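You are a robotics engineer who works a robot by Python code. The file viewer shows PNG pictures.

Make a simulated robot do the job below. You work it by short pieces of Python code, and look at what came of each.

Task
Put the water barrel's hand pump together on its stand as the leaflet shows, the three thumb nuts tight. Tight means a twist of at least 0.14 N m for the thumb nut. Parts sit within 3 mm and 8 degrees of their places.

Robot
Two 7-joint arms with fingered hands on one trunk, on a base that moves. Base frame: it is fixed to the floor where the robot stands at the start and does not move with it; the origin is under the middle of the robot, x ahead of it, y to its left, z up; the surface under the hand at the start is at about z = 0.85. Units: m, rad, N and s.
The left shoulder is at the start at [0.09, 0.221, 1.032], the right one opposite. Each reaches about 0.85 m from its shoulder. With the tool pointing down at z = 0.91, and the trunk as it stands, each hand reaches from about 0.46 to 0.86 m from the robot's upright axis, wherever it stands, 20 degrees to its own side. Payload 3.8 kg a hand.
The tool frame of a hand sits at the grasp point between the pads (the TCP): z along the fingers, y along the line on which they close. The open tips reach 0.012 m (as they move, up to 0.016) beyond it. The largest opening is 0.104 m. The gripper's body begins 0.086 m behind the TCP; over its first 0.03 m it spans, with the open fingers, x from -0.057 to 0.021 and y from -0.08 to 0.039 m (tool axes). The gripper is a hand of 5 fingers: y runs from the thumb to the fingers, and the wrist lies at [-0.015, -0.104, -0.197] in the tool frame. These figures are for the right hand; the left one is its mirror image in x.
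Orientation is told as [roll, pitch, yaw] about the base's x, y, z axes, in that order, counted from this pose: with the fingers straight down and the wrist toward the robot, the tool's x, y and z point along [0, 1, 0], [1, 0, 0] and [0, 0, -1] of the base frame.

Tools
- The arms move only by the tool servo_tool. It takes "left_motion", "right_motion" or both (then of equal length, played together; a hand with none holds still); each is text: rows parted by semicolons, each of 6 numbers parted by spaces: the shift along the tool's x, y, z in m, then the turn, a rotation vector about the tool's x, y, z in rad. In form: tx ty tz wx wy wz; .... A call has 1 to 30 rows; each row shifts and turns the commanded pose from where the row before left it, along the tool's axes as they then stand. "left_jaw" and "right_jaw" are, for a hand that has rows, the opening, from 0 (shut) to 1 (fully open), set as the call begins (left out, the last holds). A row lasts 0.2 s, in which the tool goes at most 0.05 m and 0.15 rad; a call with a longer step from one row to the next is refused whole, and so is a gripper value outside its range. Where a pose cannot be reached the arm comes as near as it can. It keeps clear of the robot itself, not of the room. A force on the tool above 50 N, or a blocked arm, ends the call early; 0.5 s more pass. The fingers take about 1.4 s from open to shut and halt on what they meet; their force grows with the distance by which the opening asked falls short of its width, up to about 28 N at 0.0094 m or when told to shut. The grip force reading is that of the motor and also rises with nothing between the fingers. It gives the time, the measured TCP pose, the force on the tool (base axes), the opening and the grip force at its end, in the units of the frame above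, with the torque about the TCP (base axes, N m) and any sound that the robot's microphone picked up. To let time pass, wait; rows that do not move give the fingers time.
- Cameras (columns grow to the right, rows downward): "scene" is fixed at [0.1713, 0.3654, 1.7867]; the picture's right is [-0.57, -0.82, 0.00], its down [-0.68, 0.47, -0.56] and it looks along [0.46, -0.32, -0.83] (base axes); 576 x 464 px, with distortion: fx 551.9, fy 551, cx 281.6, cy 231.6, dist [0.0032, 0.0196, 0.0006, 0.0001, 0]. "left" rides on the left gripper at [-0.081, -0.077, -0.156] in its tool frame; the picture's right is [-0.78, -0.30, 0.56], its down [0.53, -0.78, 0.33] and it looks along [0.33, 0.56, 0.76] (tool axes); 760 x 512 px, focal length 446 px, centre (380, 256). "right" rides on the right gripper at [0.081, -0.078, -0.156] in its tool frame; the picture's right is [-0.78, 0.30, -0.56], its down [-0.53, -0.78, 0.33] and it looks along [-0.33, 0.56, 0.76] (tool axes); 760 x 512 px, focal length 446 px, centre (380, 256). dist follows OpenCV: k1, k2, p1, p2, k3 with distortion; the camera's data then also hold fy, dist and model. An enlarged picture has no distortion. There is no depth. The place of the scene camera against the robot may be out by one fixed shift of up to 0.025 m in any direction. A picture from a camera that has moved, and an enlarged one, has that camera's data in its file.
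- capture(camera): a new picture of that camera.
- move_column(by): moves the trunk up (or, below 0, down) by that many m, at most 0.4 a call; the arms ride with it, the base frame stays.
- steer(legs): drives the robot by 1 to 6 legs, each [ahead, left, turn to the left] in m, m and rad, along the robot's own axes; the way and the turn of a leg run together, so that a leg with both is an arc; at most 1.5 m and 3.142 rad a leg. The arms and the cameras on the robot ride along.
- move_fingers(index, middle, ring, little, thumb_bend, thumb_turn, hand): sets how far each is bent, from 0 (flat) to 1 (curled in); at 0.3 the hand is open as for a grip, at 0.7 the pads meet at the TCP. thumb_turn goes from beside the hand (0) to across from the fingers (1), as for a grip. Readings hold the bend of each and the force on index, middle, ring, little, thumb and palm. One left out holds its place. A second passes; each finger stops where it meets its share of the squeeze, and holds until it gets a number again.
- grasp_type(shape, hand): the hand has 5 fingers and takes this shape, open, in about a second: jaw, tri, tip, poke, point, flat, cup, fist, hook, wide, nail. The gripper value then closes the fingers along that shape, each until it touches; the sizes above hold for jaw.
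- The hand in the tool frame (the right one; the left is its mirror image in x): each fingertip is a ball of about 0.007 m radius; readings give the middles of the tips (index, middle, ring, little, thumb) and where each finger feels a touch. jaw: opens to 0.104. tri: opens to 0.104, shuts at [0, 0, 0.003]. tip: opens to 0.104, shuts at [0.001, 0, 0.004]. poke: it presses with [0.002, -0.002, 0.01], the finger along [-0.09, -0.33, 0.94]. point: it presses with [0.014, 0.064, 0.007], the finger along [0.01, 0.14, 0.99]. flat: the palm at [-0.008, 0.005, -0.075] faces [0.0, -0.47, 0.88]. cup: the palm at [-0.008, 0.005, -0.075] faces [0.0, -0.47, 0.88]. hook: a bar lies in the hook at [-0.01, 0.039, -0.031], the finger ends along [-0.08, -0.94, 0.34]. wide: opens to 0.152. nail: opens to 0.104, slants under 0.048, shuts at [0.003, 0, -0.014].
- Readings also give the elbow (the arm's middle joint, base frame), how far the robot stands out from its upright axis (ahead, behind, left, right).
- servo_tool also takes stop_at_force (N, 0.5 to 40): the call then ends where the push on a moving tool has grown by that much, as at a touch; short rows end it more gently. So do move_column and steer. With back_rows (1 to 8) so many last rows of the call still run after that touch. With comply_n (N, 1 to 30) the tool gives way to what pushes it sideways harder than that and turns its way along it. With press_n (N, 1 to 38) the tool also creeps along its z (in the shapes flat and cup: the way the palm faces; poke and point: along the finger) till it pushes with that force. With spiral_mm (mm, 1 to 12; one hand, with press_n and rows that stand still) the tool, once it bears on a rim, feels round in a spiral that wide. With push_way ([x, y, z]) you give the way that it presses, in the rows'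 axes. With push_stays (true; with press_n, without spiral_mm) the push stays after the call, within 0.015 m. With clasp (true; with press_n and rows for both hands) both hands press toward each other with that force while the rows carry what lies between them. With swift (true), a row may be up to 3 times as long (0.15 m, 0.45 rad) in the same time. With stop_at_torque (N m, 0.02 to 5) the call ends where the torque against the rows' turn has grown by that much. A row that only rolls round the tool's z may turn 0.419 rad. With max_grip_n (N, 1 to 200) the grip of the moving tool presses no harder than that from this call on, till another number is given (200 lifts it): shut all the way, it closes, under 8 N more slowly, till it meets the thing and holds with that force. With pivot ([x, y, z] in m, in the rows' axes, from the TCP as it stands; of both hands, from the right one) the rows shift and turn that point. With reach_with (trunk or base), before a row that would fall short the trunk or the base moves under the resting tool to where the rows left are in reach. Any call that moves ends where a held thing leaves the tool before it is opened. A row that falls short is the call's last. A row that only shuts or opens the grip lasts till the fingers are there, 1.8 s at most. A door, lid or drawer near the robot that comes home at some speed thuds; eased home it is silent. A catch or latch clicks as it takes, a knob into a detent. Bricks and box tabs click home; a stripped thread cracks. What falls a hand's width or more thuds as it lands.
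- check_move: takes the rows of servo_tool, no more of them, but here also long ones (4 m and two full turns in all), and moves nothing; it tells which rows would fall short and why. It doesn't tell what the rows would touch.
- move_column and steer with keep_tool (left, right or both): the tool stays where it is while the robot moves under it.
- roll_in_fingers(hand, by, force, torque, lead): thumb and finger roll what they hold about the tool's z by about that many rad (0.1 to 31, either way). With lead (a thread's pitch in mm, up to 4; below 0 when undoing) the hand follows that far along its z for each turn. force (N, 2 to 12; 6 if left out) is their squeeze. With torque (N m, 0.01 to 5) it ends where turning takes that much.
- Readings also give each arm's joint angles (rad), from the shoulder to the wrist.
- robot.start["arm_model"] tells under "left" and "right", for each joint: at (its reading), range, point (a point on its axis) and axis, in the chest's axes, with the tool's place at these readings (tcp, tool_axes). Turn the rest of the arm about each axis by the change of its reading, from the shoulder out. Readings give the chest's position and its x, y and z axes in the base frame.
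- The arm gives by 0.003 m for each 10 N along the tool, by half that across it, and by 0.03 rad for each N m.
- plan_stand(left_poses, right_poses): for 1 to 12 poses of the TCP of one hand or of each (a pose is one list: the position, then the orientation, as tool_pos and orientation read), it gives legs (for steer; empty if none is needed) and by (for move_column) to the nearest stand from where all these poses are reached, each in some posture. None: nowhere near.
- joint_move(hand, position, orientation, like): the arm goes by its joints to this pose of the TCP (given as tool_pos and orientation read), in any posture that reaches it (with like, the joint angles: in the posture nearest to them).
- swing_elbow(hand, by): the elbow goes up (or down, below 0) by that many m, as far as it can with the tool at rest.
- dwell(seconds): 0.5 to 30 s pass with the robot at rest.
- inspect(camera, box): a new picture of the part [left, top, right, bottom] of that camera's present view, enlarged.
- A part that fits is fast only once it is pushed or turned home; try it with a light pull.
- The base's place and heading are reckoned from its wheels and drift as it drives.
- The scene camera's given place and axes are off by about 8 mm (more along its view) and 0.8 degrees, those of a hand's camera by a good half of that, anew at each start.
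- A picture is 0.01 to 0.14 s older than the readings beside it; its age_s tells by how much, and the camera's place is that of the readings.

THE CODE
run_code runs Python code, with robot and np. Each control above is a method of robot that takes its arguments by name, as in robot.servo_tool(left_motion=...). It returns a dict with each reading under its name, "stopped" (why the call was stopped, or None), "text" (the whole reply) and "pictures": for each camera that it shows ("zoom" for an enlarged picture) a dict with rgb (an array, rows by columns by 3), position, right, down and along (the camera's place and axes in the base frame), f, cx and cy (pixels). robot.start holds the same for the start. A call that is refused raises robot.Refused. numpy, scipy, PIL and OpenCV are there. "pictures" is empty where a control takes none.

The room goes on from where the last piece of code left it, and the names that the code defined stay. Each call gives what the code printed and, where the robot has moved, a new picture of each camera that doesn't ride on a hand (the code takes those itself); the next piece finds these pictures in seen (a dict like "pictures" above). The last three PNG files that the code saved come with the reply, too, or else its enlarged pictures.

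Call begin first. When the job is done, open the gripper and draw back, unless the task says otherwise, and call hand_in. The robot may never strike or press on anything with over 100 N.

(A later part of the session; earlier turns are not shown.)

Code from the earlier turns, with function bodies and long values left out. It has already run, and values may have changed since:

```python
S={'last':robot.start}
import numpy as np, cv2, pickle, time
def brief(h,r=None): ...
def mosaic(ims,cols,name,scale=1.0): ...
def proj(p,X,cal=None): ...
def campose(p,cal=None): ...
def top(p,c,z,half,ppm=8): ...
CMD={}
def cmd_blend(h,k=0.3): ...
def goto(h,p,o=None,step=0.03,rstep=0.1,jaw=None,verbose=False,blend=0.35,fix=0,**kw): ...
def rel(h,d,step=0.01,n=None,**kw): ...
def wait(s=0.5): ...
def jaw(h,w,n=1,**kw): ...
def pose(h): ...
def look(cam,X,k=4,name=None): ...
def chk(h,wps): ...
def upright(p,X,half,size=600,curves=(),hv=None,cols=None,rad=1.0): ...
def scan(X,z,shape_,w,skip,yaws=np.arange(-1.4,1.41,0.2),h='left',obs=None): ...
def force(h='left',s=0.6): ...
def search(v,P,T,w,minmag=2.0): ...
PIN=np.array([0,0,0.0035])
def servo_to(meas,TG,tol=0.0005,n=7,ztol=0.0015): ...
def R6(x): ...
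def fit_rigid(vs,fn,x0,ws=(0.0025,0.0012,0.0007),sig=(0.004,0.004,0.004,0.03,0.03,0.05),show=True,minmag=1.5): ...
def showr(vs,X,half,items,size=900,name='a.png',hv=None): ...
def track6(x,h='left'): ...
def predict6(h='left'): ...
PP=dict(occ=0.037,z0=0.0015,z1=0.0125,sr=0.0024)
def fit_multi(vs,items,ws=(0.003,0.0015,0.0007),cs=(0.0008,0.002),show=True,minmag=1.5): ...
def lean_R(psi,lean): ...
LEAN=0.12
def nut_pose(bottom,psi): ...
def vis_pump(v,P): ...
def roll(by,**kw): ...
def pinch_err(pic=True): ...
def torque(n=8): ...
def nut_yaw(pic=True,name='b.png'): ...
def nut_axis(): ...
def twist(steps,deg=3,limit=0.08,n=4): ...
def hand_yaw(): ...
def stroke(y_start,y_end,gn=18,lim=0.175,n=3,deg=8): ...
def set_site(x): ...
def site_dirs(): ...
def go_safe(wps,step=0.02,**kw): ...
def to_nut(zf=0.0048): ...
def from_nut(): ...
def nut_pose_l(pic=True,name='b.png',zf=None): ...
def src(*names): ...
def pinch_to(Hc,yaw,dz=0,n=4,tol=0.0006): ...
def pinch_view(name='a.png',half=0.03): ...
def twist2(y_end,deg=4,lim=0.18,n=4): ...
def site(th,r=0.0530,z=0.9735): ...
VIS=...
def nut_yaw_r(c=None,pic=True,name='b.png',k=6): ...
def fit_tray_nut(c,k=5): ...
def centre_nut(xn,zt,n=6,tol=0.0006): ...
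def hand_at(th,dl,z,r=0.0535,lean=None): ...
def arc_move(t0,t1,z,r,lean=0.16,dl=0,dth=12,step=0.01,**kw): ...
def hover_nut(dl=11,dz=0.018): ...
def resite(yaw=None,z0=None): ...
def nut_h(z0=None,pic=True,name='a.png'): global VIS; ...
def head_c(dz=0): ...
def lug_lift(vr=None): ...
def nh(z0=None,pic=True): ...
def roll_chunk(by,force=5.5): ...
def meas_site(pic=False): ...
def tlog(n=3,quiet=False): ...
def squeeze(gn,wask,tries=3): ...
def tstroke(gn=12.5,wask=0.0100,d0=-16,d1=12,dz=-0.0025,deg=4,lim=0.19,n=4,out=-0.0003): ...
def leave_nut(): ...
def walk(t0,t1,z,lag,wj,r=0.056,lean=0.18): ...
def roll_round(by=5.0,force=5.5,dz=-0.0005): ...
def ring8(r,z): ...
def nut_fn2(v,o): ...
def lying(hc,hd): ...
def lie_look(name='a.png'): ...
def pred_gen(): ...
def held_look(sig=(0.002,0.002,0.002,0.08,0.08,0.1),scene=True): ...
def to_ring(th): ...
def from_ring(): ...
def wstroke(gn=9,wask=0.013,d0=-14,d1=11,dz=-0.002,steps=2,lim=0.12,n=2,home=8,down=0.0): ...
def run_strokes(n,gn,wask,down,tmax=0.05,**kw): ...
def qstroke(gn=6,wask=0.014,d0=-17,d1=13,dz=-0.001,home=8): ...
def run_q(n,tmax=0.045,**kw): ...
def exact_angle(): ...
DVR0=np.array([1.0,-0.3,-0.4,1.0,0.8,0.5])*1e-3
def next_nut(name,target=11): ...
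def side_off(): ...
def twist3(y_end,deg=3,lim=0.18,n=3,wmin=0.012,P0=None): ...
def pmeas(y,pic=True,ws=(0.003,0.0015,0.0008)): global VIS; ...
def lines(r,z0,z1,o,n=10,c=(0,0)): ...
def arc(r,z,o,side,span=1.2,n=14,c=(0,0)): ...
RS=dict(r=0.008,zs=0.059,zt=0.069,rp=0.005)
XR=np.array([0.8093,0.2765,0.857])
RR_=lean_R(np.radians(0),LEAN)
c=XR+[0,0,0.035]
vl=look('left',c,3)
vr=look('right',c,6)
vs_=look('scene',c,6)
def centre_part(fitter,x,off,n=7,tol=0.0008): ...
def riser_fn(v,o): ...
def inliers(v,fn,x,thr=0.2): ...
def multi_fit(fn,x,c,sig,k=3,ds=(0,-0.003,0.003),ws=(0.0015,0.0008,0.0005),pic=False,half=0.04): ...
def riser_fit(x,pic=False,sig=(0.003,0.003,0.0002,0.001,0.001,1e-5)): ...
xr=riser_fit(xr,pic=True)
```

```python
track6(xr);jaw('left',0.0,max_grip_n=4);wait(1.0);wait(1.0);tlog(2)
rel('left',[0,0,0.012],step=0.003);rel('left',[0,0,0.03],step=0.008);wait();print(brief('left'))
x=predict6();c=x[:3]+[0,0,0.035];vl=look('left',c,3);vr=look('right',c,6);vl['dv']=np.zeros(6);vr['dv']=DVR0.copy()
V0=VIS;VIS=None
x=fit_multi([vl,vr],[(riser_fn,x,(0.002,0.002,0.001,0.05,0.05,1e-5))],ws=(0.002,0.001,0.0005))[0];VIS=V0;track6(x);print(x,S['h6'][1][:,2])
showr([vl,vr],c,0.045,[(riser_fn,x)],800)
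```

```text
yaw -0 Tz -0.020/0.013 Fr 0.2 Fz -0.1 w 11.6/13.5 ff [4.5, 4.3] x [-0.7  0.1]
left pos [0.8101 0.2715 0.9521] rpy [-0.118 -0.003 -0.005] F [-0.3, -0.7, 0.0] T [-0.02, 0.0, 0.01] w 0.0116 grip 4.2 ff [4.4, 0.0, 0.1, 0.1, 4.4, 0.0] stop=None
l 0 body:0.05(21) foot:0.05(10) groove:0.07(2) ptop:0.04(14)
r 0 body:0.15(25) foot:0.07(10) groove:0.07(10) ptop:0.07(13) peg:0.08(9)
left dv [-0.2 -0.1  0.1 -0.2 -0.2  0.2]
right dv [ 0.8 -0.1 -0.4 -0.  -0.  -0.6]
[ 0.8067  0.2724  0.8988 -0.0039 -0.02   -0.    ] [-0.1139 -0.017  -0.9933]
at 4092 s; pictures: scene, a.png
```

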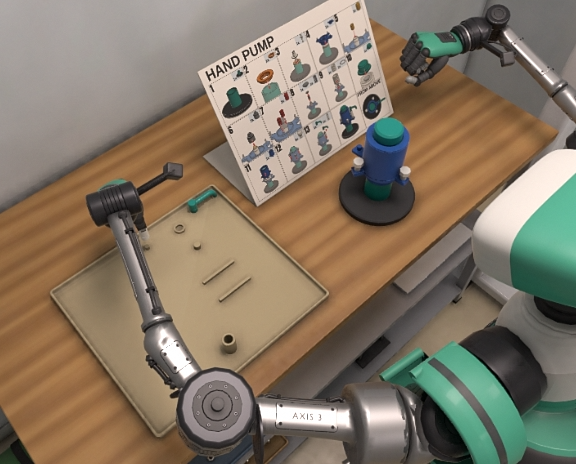

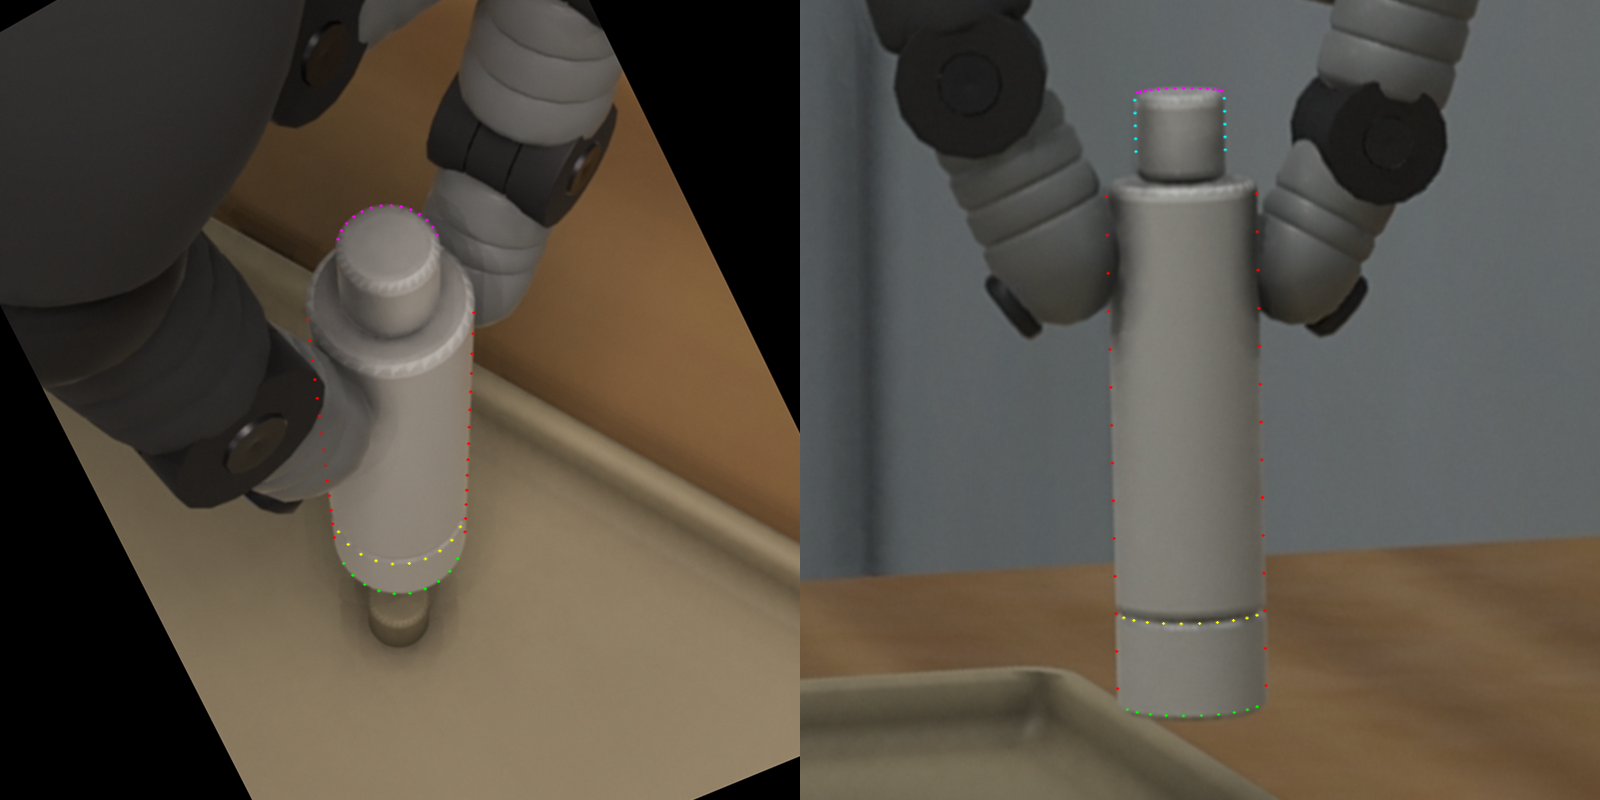

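```python
import inspect as _i
from PIL import Image
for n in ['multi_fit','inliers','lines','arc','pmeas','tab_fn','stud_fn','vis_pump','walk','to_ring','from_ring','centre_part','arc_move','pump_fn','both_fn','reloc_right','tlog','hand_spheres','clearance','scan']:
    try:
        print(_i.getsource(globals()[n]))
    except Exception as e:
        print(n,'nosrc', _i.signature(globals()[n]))
a=robot.capture(camera='scene')['pictures']['scene']['rgb'];b=robot.capture(camera='left')['pictures']['left']['rgb'];c=robot.capture(camera='right')['pictures']['right']['rgb']
Image.fromarray(a).resize((1152,928)).save('a.png');Image.fromarray(np.hstack([b,c])).save('b.png')
import os;print(os.getcwd(),sorted(os.listdir('.')))
print(RS,PP)
```

```text
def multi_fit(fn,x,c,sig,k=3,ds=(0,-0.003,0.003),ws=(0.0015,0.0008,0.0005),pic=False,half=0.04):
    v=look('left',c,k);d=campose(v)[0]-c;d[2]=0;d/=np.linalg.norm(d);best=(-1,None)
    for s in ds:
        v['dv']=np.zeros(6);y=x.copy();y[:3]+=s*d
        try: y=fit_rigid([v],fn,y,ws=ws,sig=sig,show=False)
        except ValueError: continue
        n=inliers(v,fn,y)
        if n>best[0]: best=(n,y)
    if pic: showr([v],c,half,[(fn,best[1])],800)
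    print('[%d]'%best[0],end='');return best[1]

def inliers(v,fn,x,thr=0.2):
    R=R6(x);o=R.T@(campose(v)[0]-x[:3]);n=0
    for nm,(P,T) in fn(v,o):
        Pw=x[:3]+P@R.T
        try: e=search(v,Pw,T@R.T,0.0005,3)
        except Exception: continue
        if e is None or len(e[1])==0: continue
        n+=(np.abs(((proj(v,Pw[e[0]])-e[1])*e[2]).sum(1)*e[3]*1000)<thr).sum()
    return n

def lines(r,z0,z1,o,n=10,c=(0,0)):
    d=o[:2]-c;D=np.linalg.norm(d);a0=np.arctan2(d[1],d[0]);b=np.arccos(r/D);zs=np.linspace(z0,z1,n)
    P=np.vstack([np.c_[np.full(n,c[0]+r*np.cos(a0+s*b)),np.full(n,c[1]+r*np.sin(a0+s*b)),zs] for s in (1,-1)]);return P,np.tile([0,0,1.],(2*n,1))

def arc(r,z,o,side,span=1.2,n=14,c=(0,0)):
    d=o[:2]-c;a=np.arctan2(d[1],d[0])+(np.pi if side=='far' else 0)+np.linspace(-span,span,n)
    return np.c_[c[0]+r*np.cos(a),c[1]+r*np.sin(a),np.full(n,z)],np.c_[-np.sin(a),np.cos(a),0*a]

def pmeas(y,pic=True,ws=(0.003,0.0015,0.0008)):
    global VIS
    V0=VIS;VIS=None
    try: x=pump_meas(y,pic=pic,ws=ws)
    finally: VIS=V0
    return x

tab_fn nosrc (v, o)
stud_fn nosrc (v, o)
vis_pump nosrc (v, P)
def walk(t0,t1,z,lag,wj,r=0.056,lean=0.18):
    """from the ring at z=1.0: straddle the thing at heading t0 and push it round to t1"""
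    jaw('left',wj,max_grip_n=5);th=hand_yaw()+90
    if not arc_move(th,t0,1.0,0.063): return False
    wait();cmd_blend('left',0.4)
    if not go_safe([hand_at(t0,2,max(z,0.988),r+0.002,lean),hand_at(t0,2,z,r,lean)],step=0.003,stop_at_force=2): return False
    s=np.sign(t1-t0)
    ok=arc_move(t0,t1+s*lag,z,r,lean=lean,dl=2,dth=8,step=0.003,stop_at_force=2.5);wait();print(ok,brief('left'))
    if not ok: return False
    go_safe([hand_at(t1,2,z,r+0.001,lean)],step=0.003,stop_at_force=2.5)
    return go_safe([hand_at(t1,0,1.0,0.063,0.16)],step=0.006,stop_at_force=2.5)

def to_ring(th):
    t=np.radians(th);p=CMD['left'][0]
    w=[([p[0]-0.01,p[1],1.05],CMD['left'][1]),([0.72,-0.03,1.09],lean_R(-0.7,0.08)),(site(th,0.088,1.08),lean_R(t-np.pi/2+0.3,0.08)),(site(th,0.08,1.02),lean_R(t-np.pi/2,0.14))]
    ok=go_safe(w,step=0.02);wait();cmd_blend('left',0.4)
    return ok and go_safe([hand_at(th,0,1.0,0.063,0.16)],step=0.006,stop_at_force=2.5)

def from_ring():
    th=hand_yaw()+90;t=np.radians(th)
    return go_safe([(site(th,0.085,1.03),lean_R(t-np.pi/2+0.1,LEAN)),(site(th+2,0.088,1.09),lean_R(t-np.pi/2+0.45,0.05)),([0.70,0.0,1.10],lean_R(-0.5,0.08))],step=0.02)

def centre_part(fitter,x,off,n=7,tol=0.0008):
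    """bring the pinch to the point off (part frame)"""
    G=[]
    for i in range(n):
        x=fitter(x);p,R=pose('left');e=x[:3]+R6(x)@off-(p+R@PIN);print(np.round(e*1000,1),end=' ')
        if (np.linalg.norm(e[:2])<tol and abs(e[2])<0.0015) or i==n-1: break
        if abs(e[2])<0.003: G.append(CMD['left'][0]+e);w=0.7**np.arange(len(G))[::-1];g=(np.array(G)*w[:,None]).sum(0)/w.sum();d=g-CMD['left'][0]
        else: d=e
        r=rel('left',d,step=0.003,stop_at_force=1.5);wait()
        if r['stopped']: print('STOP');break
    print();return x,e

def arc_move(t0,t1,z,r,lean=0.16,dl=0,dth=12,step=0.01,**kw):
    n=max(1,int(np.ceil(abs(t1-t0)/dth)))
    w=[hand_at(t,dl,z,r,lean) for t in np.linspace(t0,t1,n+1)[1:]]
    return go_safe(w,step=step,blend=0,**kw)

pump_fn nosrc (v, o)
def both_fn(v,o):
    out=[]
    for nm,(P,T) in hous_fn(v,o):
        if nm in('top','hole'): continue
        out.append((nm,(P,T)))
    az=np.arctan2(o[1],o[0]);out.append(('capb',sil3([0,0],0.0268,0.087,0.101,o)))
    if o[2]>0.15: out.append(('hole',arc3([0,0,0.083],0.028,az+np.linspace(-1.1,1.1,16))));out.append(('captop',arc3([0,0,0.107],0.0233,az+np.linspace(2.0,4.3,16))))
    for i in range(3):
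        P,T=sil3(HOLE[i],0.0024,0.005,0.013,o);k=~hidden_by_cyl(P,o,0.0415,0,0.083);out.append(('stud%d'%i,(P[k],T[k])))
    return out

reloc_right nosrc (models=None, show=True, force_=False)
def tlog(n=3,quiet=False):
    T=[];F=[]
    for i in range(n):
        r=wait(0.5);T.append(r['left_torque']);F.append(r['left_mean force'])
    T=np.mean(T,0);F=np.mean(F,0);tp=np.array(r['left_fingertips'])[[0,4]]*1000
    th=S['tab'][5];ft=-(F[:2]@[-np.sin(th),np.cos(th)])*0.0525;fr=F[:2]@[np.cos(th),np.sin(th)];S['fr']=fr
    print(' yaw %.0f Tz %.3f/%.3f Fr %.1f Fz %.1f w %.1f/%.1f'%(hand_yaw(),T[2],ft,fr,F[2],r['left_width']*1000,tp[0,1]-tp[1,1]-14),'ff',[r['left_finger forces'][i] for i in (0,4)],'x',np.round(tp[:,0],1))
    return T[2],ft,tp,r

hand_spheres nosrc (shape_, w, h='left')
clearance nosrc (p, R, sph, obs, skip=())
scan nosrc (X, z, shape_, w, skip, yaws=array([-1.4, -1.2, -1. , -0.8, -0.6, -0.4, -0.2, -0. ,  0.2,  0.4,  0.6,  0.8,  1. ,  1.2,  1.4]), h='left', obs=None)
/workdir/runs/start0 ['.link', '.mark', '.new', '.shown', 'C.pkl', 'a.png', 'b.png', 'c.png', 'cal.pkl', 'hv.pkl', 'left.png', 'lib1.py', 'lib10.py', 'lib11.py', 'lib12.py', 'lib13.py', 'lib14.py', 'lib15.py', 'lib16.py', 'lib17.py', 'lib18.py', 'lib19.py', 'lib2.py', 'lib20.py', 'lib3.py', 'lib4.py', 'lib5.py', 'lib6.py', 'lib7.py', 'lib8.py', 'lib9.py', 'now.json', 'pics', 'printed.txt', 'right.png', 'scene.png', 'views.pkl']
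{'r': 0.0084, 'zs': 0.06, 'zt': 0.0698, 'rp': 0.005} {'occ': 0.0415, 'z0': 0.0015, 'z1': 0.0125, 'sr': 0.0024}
at 4092 s; pictures: a.png, b.png
```

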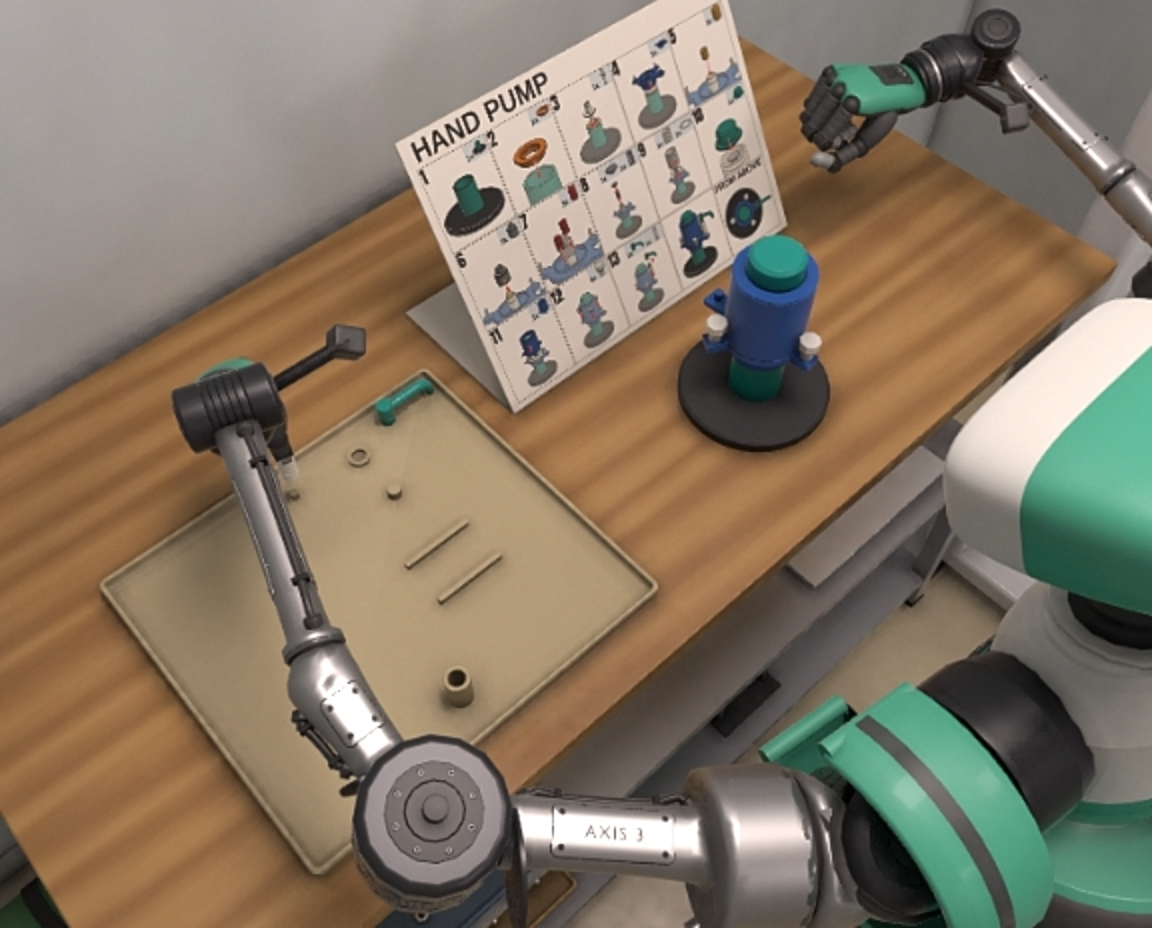

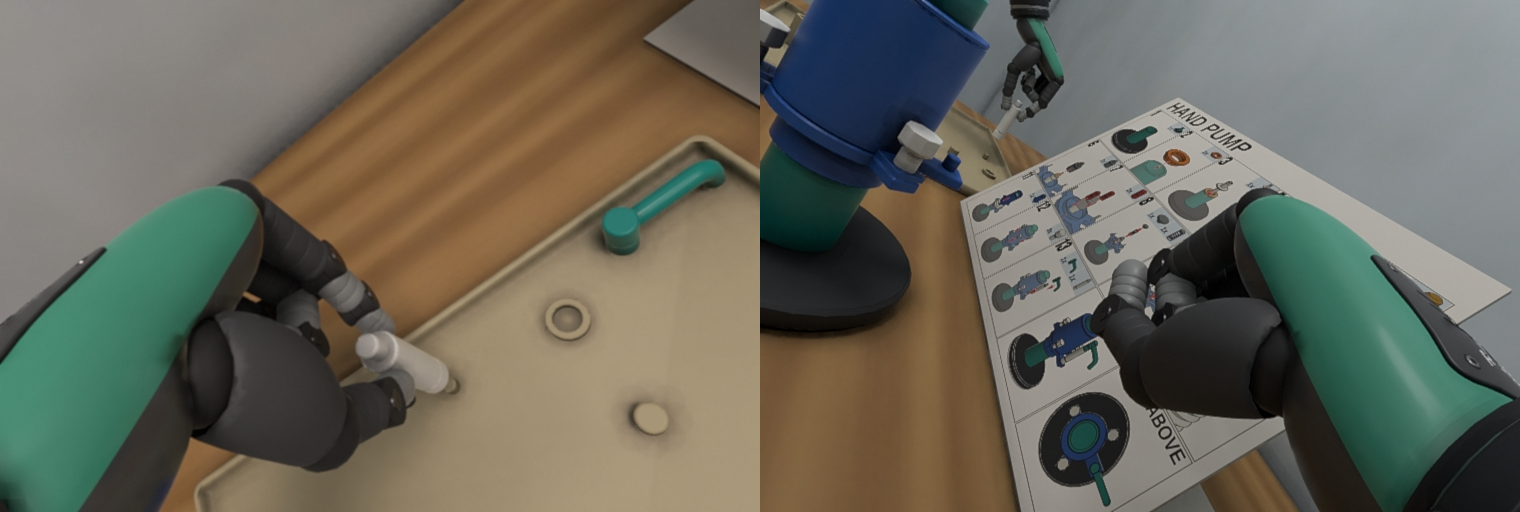

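```python
r1=robot.inspect(camera='right',box=[215,240,375,410])['pictures']['zoom']['rgb']
r2=robot.inspect(camera='right',box=[250,370,400,512])['pictures']['zoom']['rgb']
print(r1.shape,r2.shape)
Image.fromarray(r1).rotate(75,expand=True,resample=Image.BICUBIC).save('a.png');Image.fromarray(r2).rotate(75,expand=True,resample=Image.BICUBIC).save('b.png')
PEG=site(9.5,0.060,0.955)
vr=look('right',PEG,6);vr['dv']=DVR0.copy()
im=upright(vr,PEG,0.03,800) if True else None
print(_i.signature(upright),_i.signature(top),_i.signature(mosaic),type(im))
Image.fromarray(np.array(im)).save('c.png')
```

```text
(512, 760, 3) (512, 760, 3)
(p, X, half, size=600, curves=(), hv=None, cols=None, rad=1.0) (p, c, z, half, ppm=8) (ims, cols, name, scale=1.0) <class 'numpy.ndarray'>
at 4092 s; pictures: a.png, b.png, c.png
```

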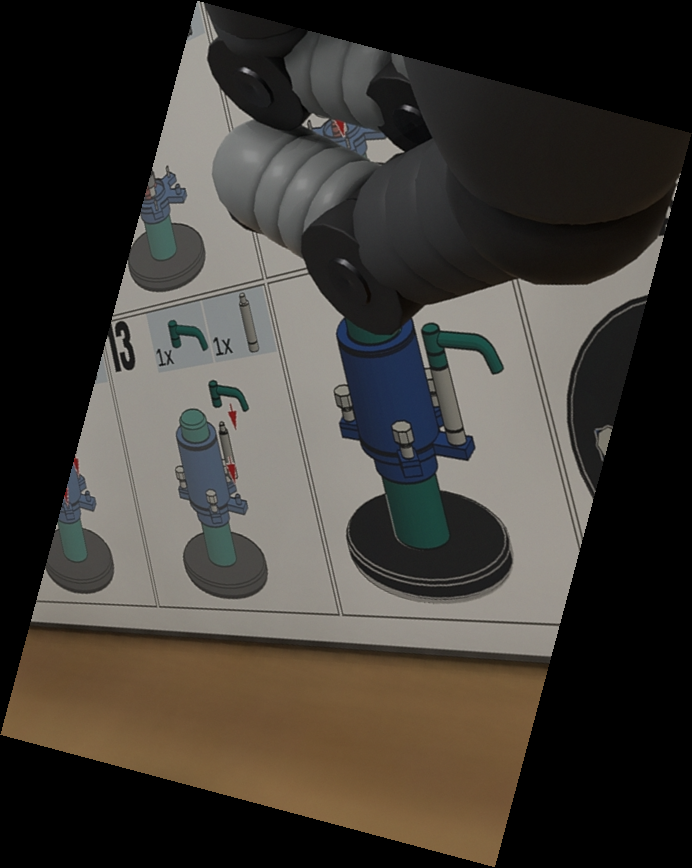

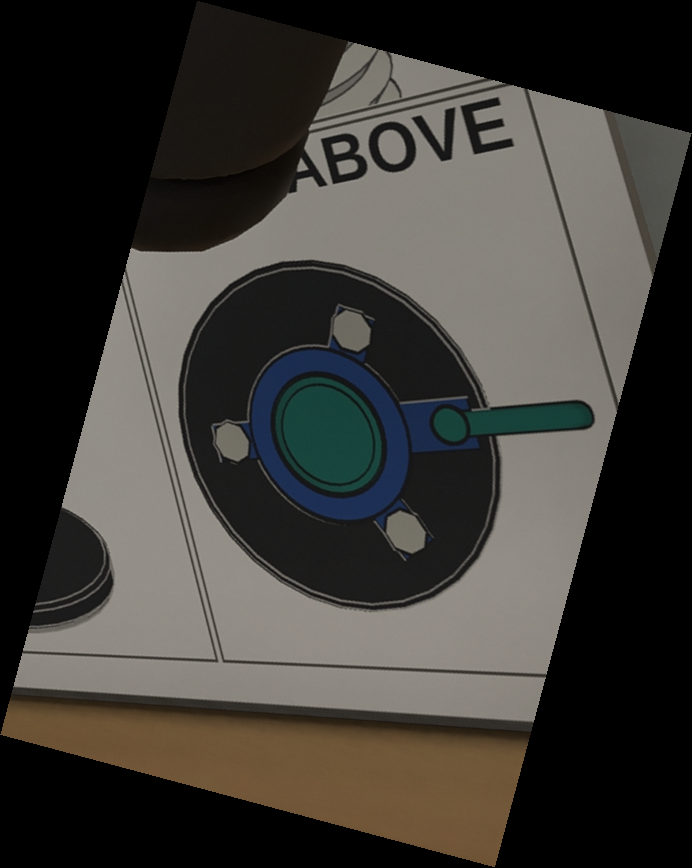

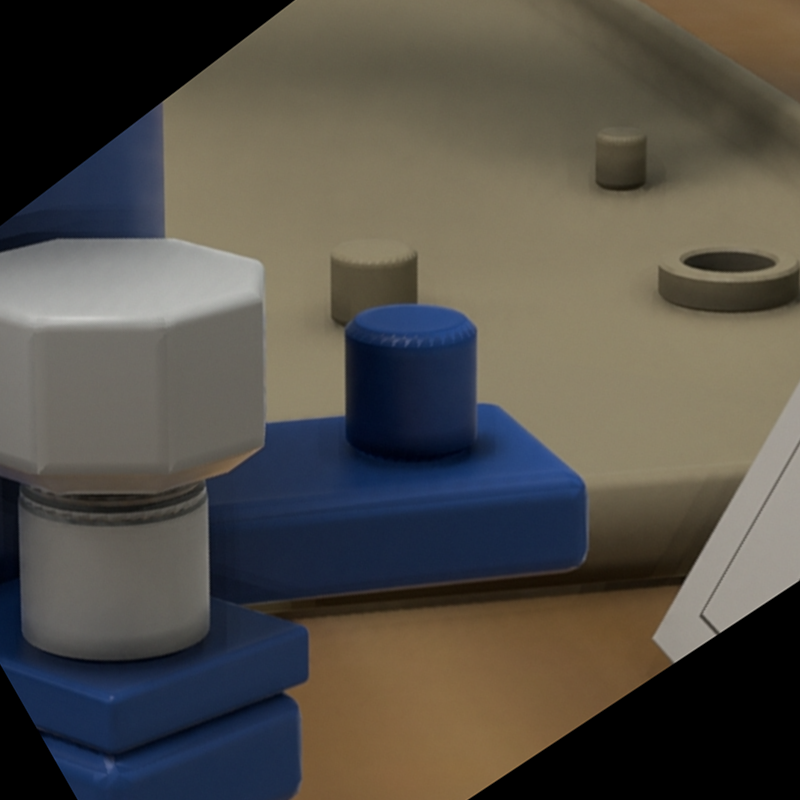

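```python
TH=9.5;t=np.radians(TH)
p,R=CMD['left'];print(p,brief('left'))
w=[([p[0]-0.005,p[1],1.06],R),([0.72,-0.03,1.10],lean_R(-0.7,0.1)),nut_pose(site(TH+8,0.085,1.025),t-np.pi/2+0.3),nut_pose(site(TH,0.072,0.985),t-np.pi/2-0.05)]
print([np.round(a[0],3) for a in w]);print(chk('left',w))
print(chk('left',w+[nut_pose(site(TH,0.060,0.965),t-np.pi/2-0.15),nut_pose(site(TH,0.060,0.95),t-np.pi/2-0.15)]))
ok=go_safe(w[:3],step=0.02);wait();print(ok,brief('left'))
x=predict6();print(x)
x=riser_fit(x,pic=True,sig=(0.002,0.002,0.001,0.02,0.02,1e-5));print(x)
Image.fromarray(robot.capture(camera='left')['pictures']['left']['rgb']).save('b.png')
```

```text
[0.8103 0.2757 0.9529] left pos [0.8101 0.2715 0.9521] rpy [-0.118 -0.003 -0.005] F [-0.3, -0.7, 0.0] T [-0.02, 0.0, 0.01] w 0.0116 grip 4.2 ff [4.4, 0.0, 0.1, 0.1, 4.4, 0.0] stop=None
[array([0.805, 0.276, 1.06 ]), array([ 0.72, -0.03,  1.1 ]), array([ 0.74 , -0.162,  1.078]), array([ 0.73 , -0.176,  1.038])]
every row is in reach
every row is in reach
True left pos [ 0.7415 -0.1635  1.0773] rpy [-0.114  0.016 -1.103] F [0.6, -0.2, -0.5] T [0.02, -0.01, -0.01] w 0.0117 grip 4.1 ff [4.5, 0.0, 0.1, 0.1, 4.6, 0.0] stop=None
[ 0.7385 -0.1596  1.024  -0.0008 -0.0006 -1.098 ]
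[39][ 0.7365 -0.1599  1.024   0.0104  0.0017 -1.098 ]
at 4100 s; pictures: scene, a.png, b.png
```

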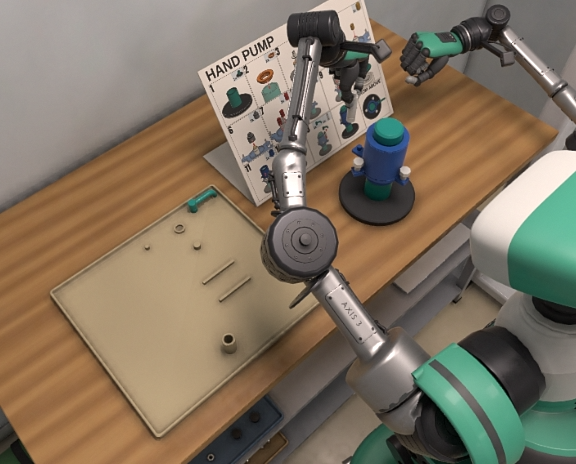

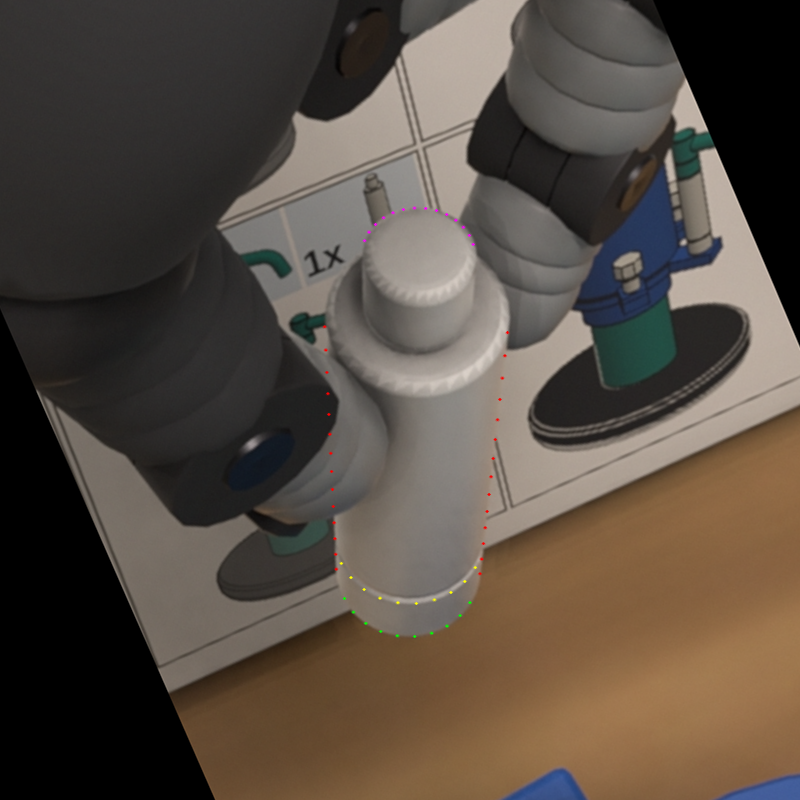

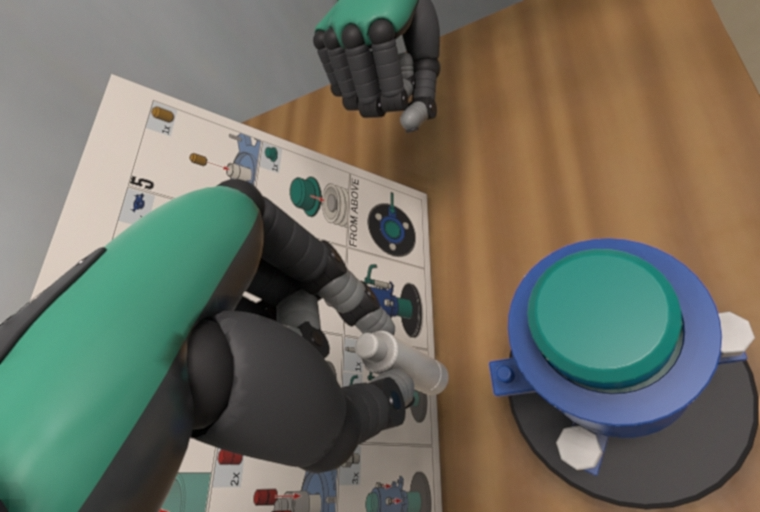

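```python
PSI=np.radians(TH-90-10)
ok=go_safe([nut_pose(site(TH,0.074,0.985),PSI+0.1),nut_pose(site(TH,0.072,0.968),PSI)],step=0.008,stop_at_force=2);wait();print(ok,brief('left'))
def peg_fn(v,o):
    return [('pl',lines(0.005,0.001,0.008,o,7)),('pt',arc(0.0041,0.0100,o,'far',1.3,12)),('pb',arc(0.005,0.0,o,'near',1.2,10))]
vl=look('left',PEG+[0.003,0,0.015],4);vr=look('right',PEG+[0.003,0,0.025],4);vr['dv']=DVR0.copy()
XPG=np.r_[site(TH,0.06,0.95),0,0,0]
showr([vl,vr],PEG+[0.003,0,0.015],0.035,[(peg_fn,XPG),(riser_fn,predict6())],900)
```

```text
True left pos [ 0.7301 -0.1789  1.0208] rpy [-0.116  0.016 -1.583] F [0.7, -0.6, 0.2] T [0.0, -0.01, 0.0] w 0.0114 grip 4.0 ff [4.6, 0.1, 0.0, 0.0, 4.5, 0.0] stop=None
at 4104 s; pictures: scene, a.png
```

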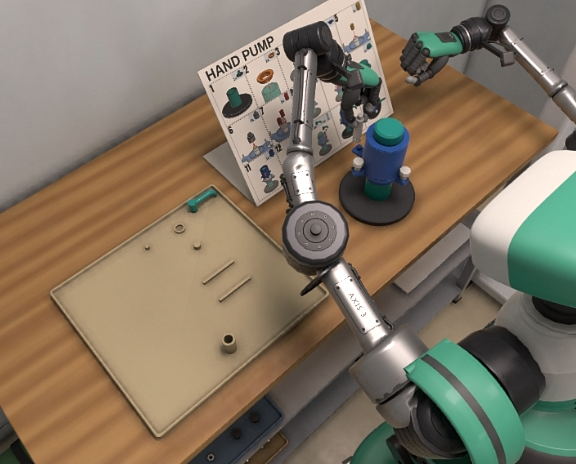

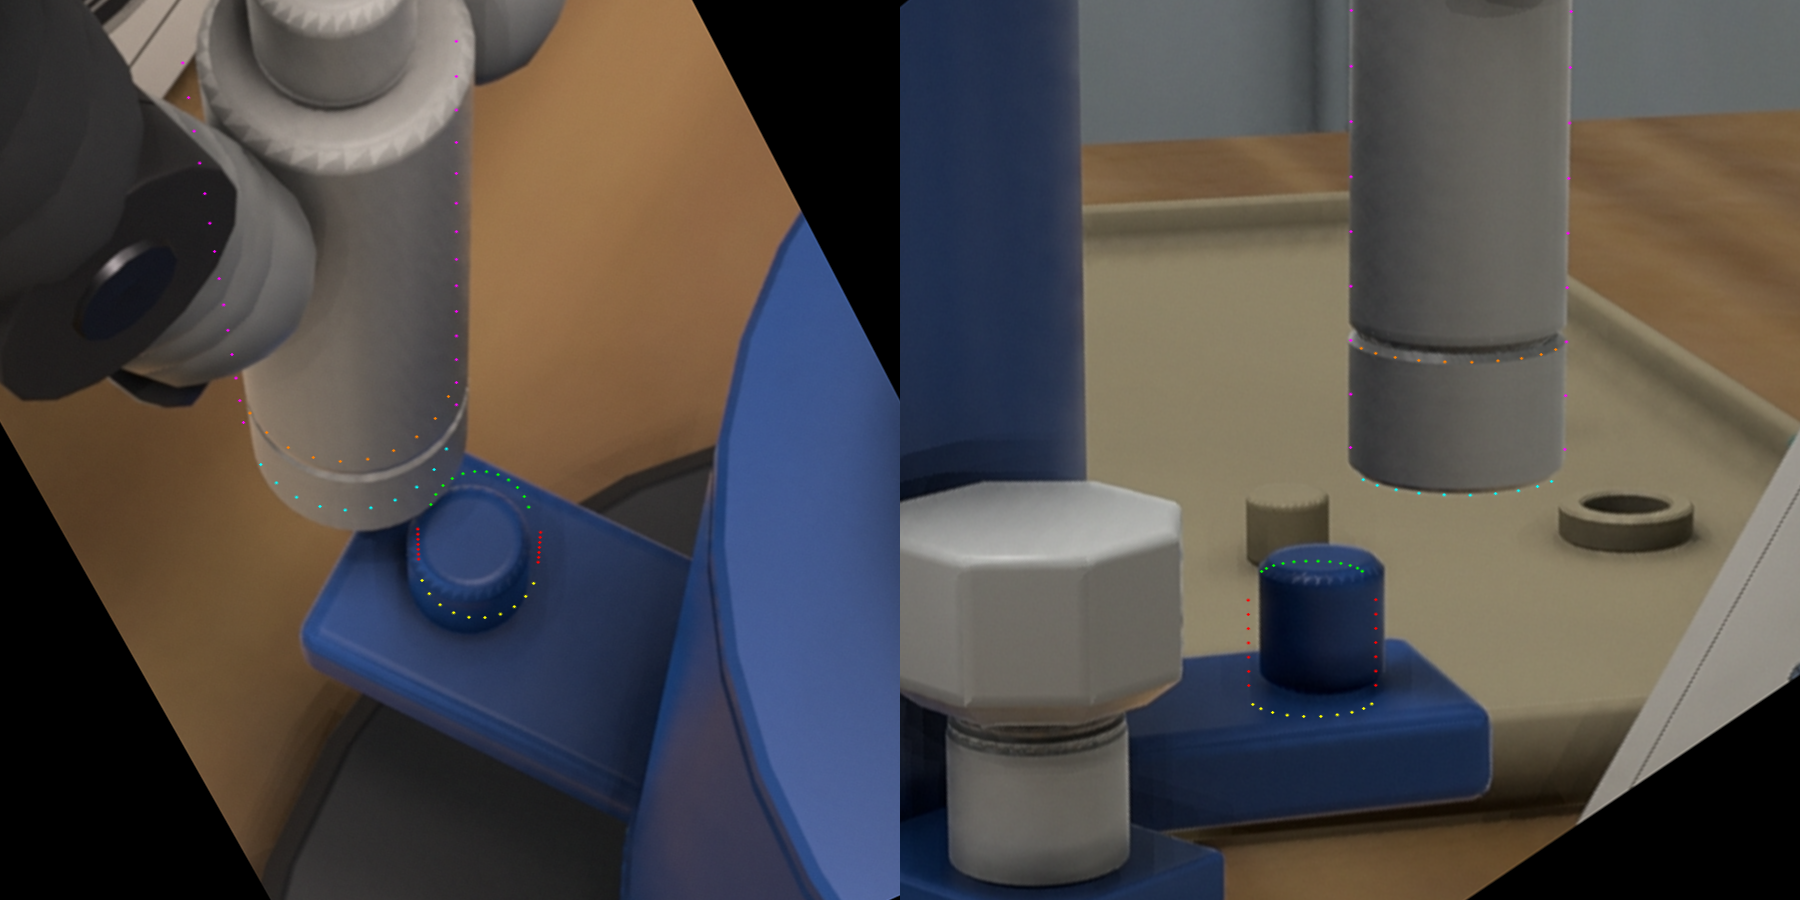

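```python
VIS=None
def peg_fn(v,o):
    out=[('pt',arc(0.0043,0.0093,o,'far',1.2,12)),('pb',arc(0.005,0.0,o,'near',1.2,10))]
    out.append(('pl',lines(0.005,0.001,0.0075,o,7)))
    return out
xr=predict6();xr[:3]+=[-0.0003,0.001,0];XPG=np.r_[site(TH,0.06,0.951)+[0.0008,0.0015,0],0,0,0]
vl['dv']=np.zeros(6);vr['dv']=DVR0.copy()
o=fit_multi([vl,vr],[(peg_fn,XPG,(0.003,0.003,0.002,0.005,0.005,1e-5)),(riser_fn,xr,(0.003,0.003,0.002,0.02,0.02,1e-5))],ws=(0.002,0.001,0.0005))
print(o,vl['dv'],vr['dv'])
XPG,xr=o
showr([vl,vr],PEG+[0.003,0,0.015],0.035,[(peg_fn,XPG),(riser_fn,xr)],900)
```

```text
l 0 pt:0.03(12) pb:0.05(10) pl:0.05(14)
l 1 body:0.08(22) foot:0.08(10) groove:0.26(7) ptop:0.03(14)
r 0 pt:0.14(12) pb:0.20(8) pl:0.12(14)
r 1 body:0.14(23) foot:0.07(10) groove:0.17(5) ptop:0.40(1) peg:0.32(3)
left dv [-0.7  0.1 -0.2  0.  -0.2 -0.2]
right dv [ 0.4 -0.3 -0.6  1.3 -0.1 -0.7]
[array([ 0.7166, -0.1741,  0.9509,  0.0002,  0.0001,  0.    ]), array([ 0.7272, -0.1736,  0.967 ,  0.0122,  0.0057, -1.578 ])] [-0.0007  0.0001 -0.0002  0.     -0.0002 -0.0002] [ 0.0004 -0.0003 -0.0006  0.0013 -0.0001 -0.0007]
at 4104 s; pictures: a.png
```

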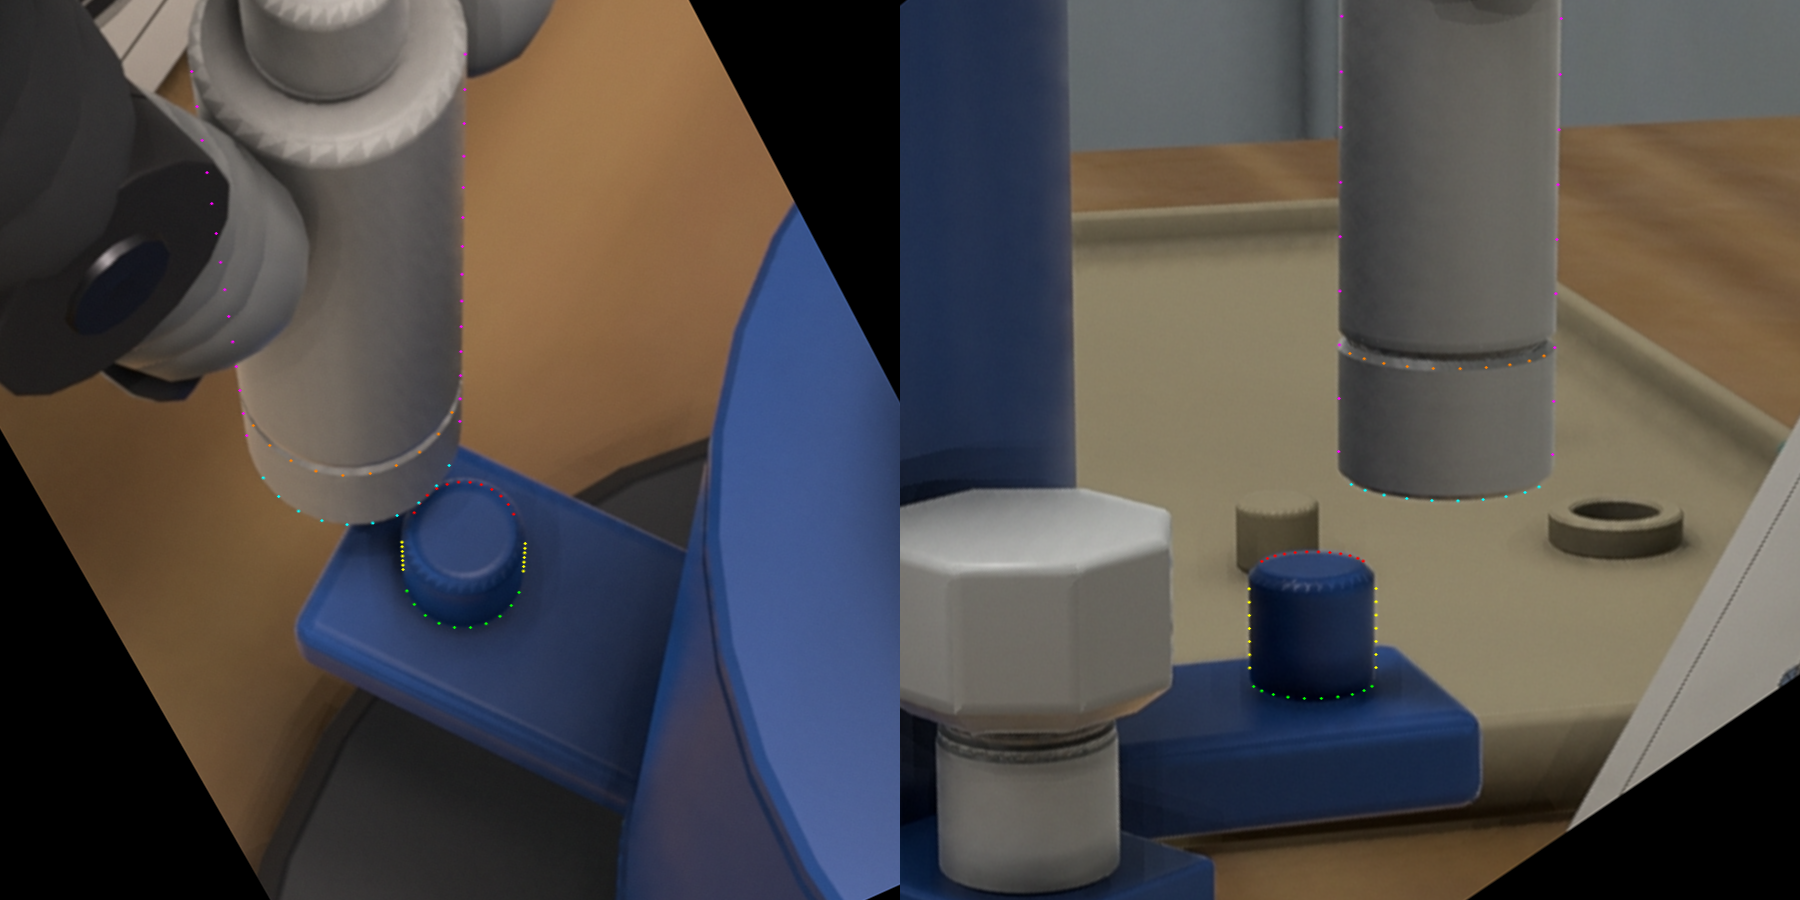

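```python
track6(xr);S['dvr2']=vr['dv'].copy();XPG0=XPG.copy()
def rmeas(pic=True,peg=True):
    c=XPG0[:3]+[0,0,0.02]
    vl=look('left',c,3.5);vr=look('right',c+[0,0,0.015],3.5);vr['dv']=S['dvr2'].copy();vl['dv']=np.zeros(6)
    x=predict6();g=XPG0.copy()
    o=fit_multi([vl,vr],[(peg_fn,g,(0.001,0.001,0.0005,0.003,0.003,1e-5)),(riser_fn,x,(0.002,0.002,0.002,0.02,0.02,1e-5))],ws=(0.002,0.001,0.0005),show=False)
    g,x=o;print('peg',np.round(g[:3],4),'rel',np.round((x[:3]-g[:3])*1000,1),'tilt',np.round(x[3:5],3),'inl',[inliers(v,riser_fn,x) for v in (vl,vr)],[inliers(v,peg_fn,g) for v in (vl,vr)])
    if pic: showr([vl,vr],c,0.035,[(peg_fn,g),(riser_fn,x)],900)
    S['xr']=x;S['g']=g
    return x,XPG0[:3]+x[:3]-g[:3]
goto('left',*nut_pose(XPG0[:3]+[0,0,0.015],PSI),step=0.003,stop_at_force=2);wait()
x,b=servo_to(rmeas,XPG0[:3]+[0,0,0.0135],tol=0.0005,n=6);print(brief('left'))
```

```text
peg [ 0.7165 -0.1749  0.9509] rel [-0.8  2.1 14.9] tilt [-0.002  0.   ] inl [np.int64(51), np.int64(27)] [np.int64(4), np.int64(26)]
peg [ 0.7165 -0.1742  0.9508] rel [ 0.5 -1.5 13.3] tilt [-0.002  0.   ] inl [np.int64(47), np.int64(28)] [np.int64(10), np.int64(25)]
peg [ 0.7166 -0.1737  0.9508] rel [ 0.1 -1.6 14.5] tilt [0.    0.001] inl [np.int64(46), np.int64(30)] [np.int64(4), np.int64(22)]
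peg [ 0.7166 -0.1744  0.9509] rel [ 0.9 -0.2 14.2] tilt [ 0.011 -0.004] inl [np.int64(48), np.int64(27)] [np.int64(8), np.int64(24)]
peg [ 0.7169 -0.1739  0.9508] rel [-0.5 -1.1 13.1] tilt [-0.014 -0.003] inl [np.int64(49), np.int64(28)] [np.int64(7), np.int64(21)]
peg [ 0.7165 -0.1741  0.9508] rel [ 0.5  0.4 13.4] tilt [-0.012 -0.002] inl [np.int64(47), np.int64(27)] [np.int64(3), np.int64(24)]
peg [ 0.7165 -0.1741  0.9508] rel [ 0.5  0.5 13.4] tilt [-0.011 -0.002] inl [np.int64(46), np.int64(29)] [np.int64(4), np.int64(24)]
left pos [ 0.72   -0.1775  1.0186] rpy [-0.112  0.005 -1.584] F [0.1, -0.5, 0.2] T [0.01, 0.01, 0.01] w 0.0105 grip 4.3 ff [4.5, 0.1, 0.0, 0.0, 4.5, 0.1] stop=None
at 4110 s; pictures: scene, a.png
```

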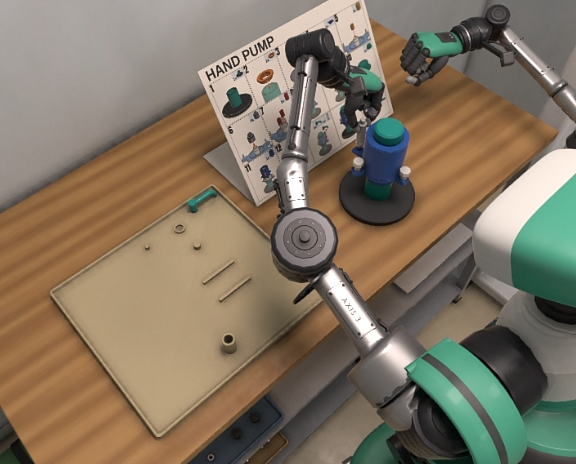

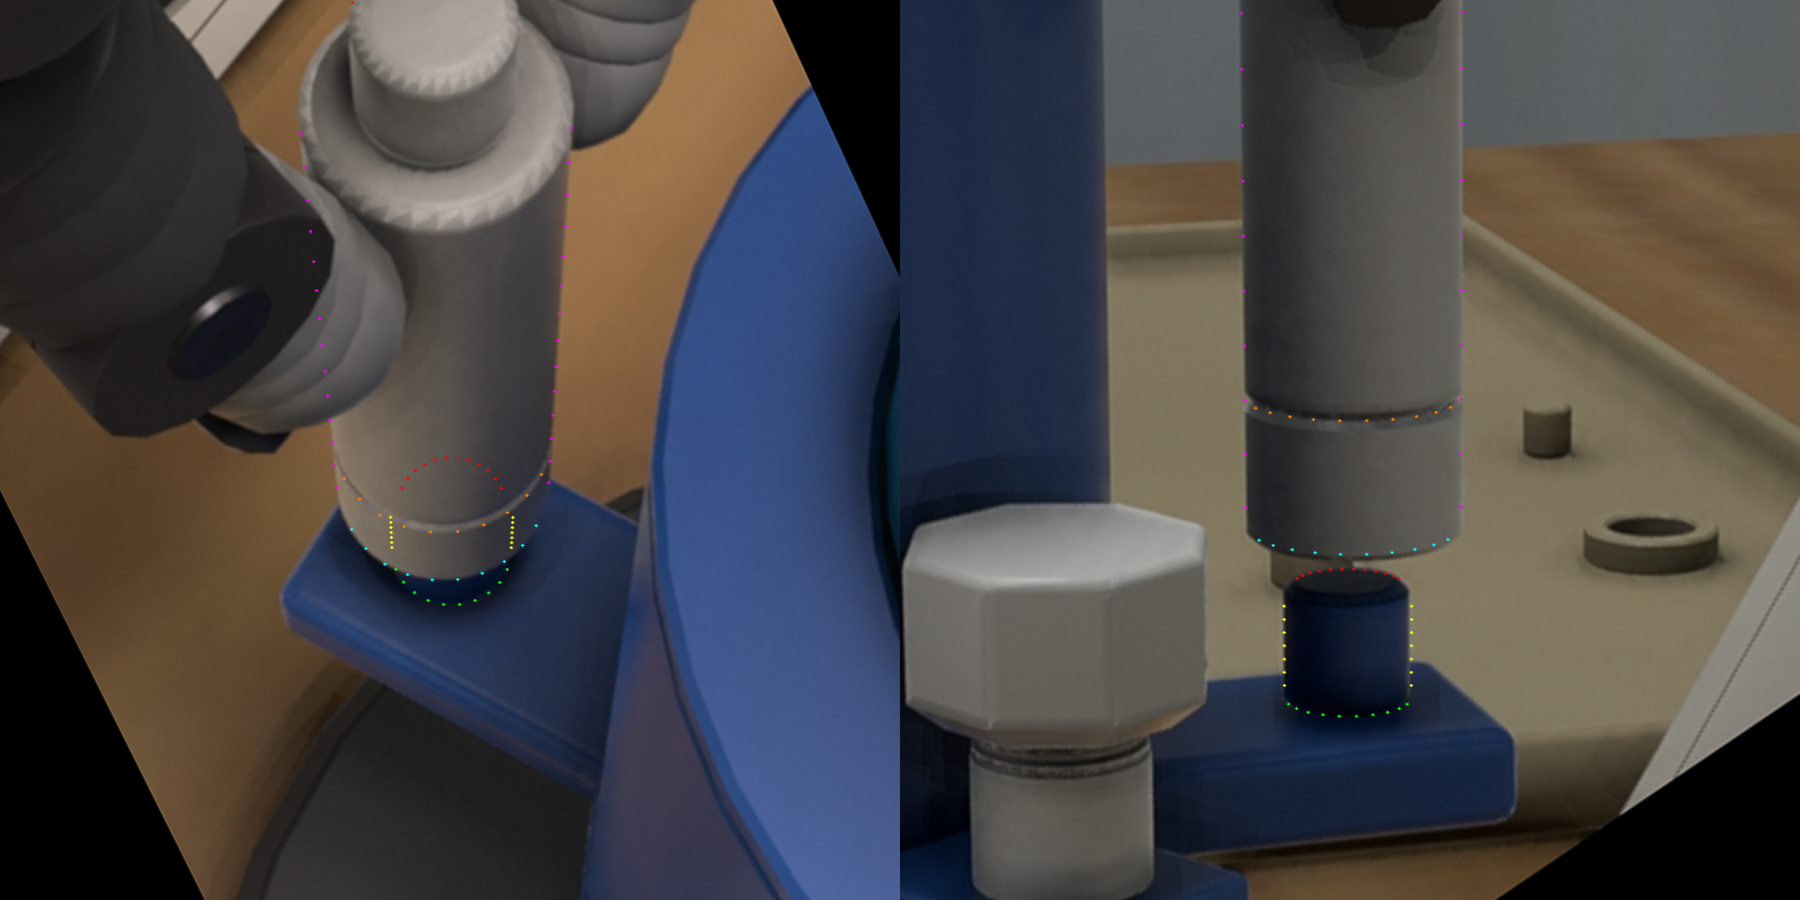

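```python
r=rel('left',[-0.0002,-0.0002,-0.0065],step=0.0012,stop_at_force=1.2);print(r['stopped']);wait()
print(force('left'),brief('left'));x,b=rmeas()
```

```text
None
[-0.19 -0.64 -0.36] left pos [ 0.7194 -0.1784  1.0137] rpy [-0.112  0.005 -1.584] F [-0.5, -0.3, -0.8] T [0.01, 0.02, 0.03] w 0.0106 grip 4.3 ff [3.1, 0.0, 0.0, 0.0, 3.0, 0.0] stop=None
peg [ 0.7165 -0.1738  0.9506] rel [-0.1  0.7  9. ] tilt [ 0.014 -0.004] inl [np.int64(48), np.int64(34)] [np.int64(5), np.int64(12)]
at 4113 s; pictures: scene, a.png
```

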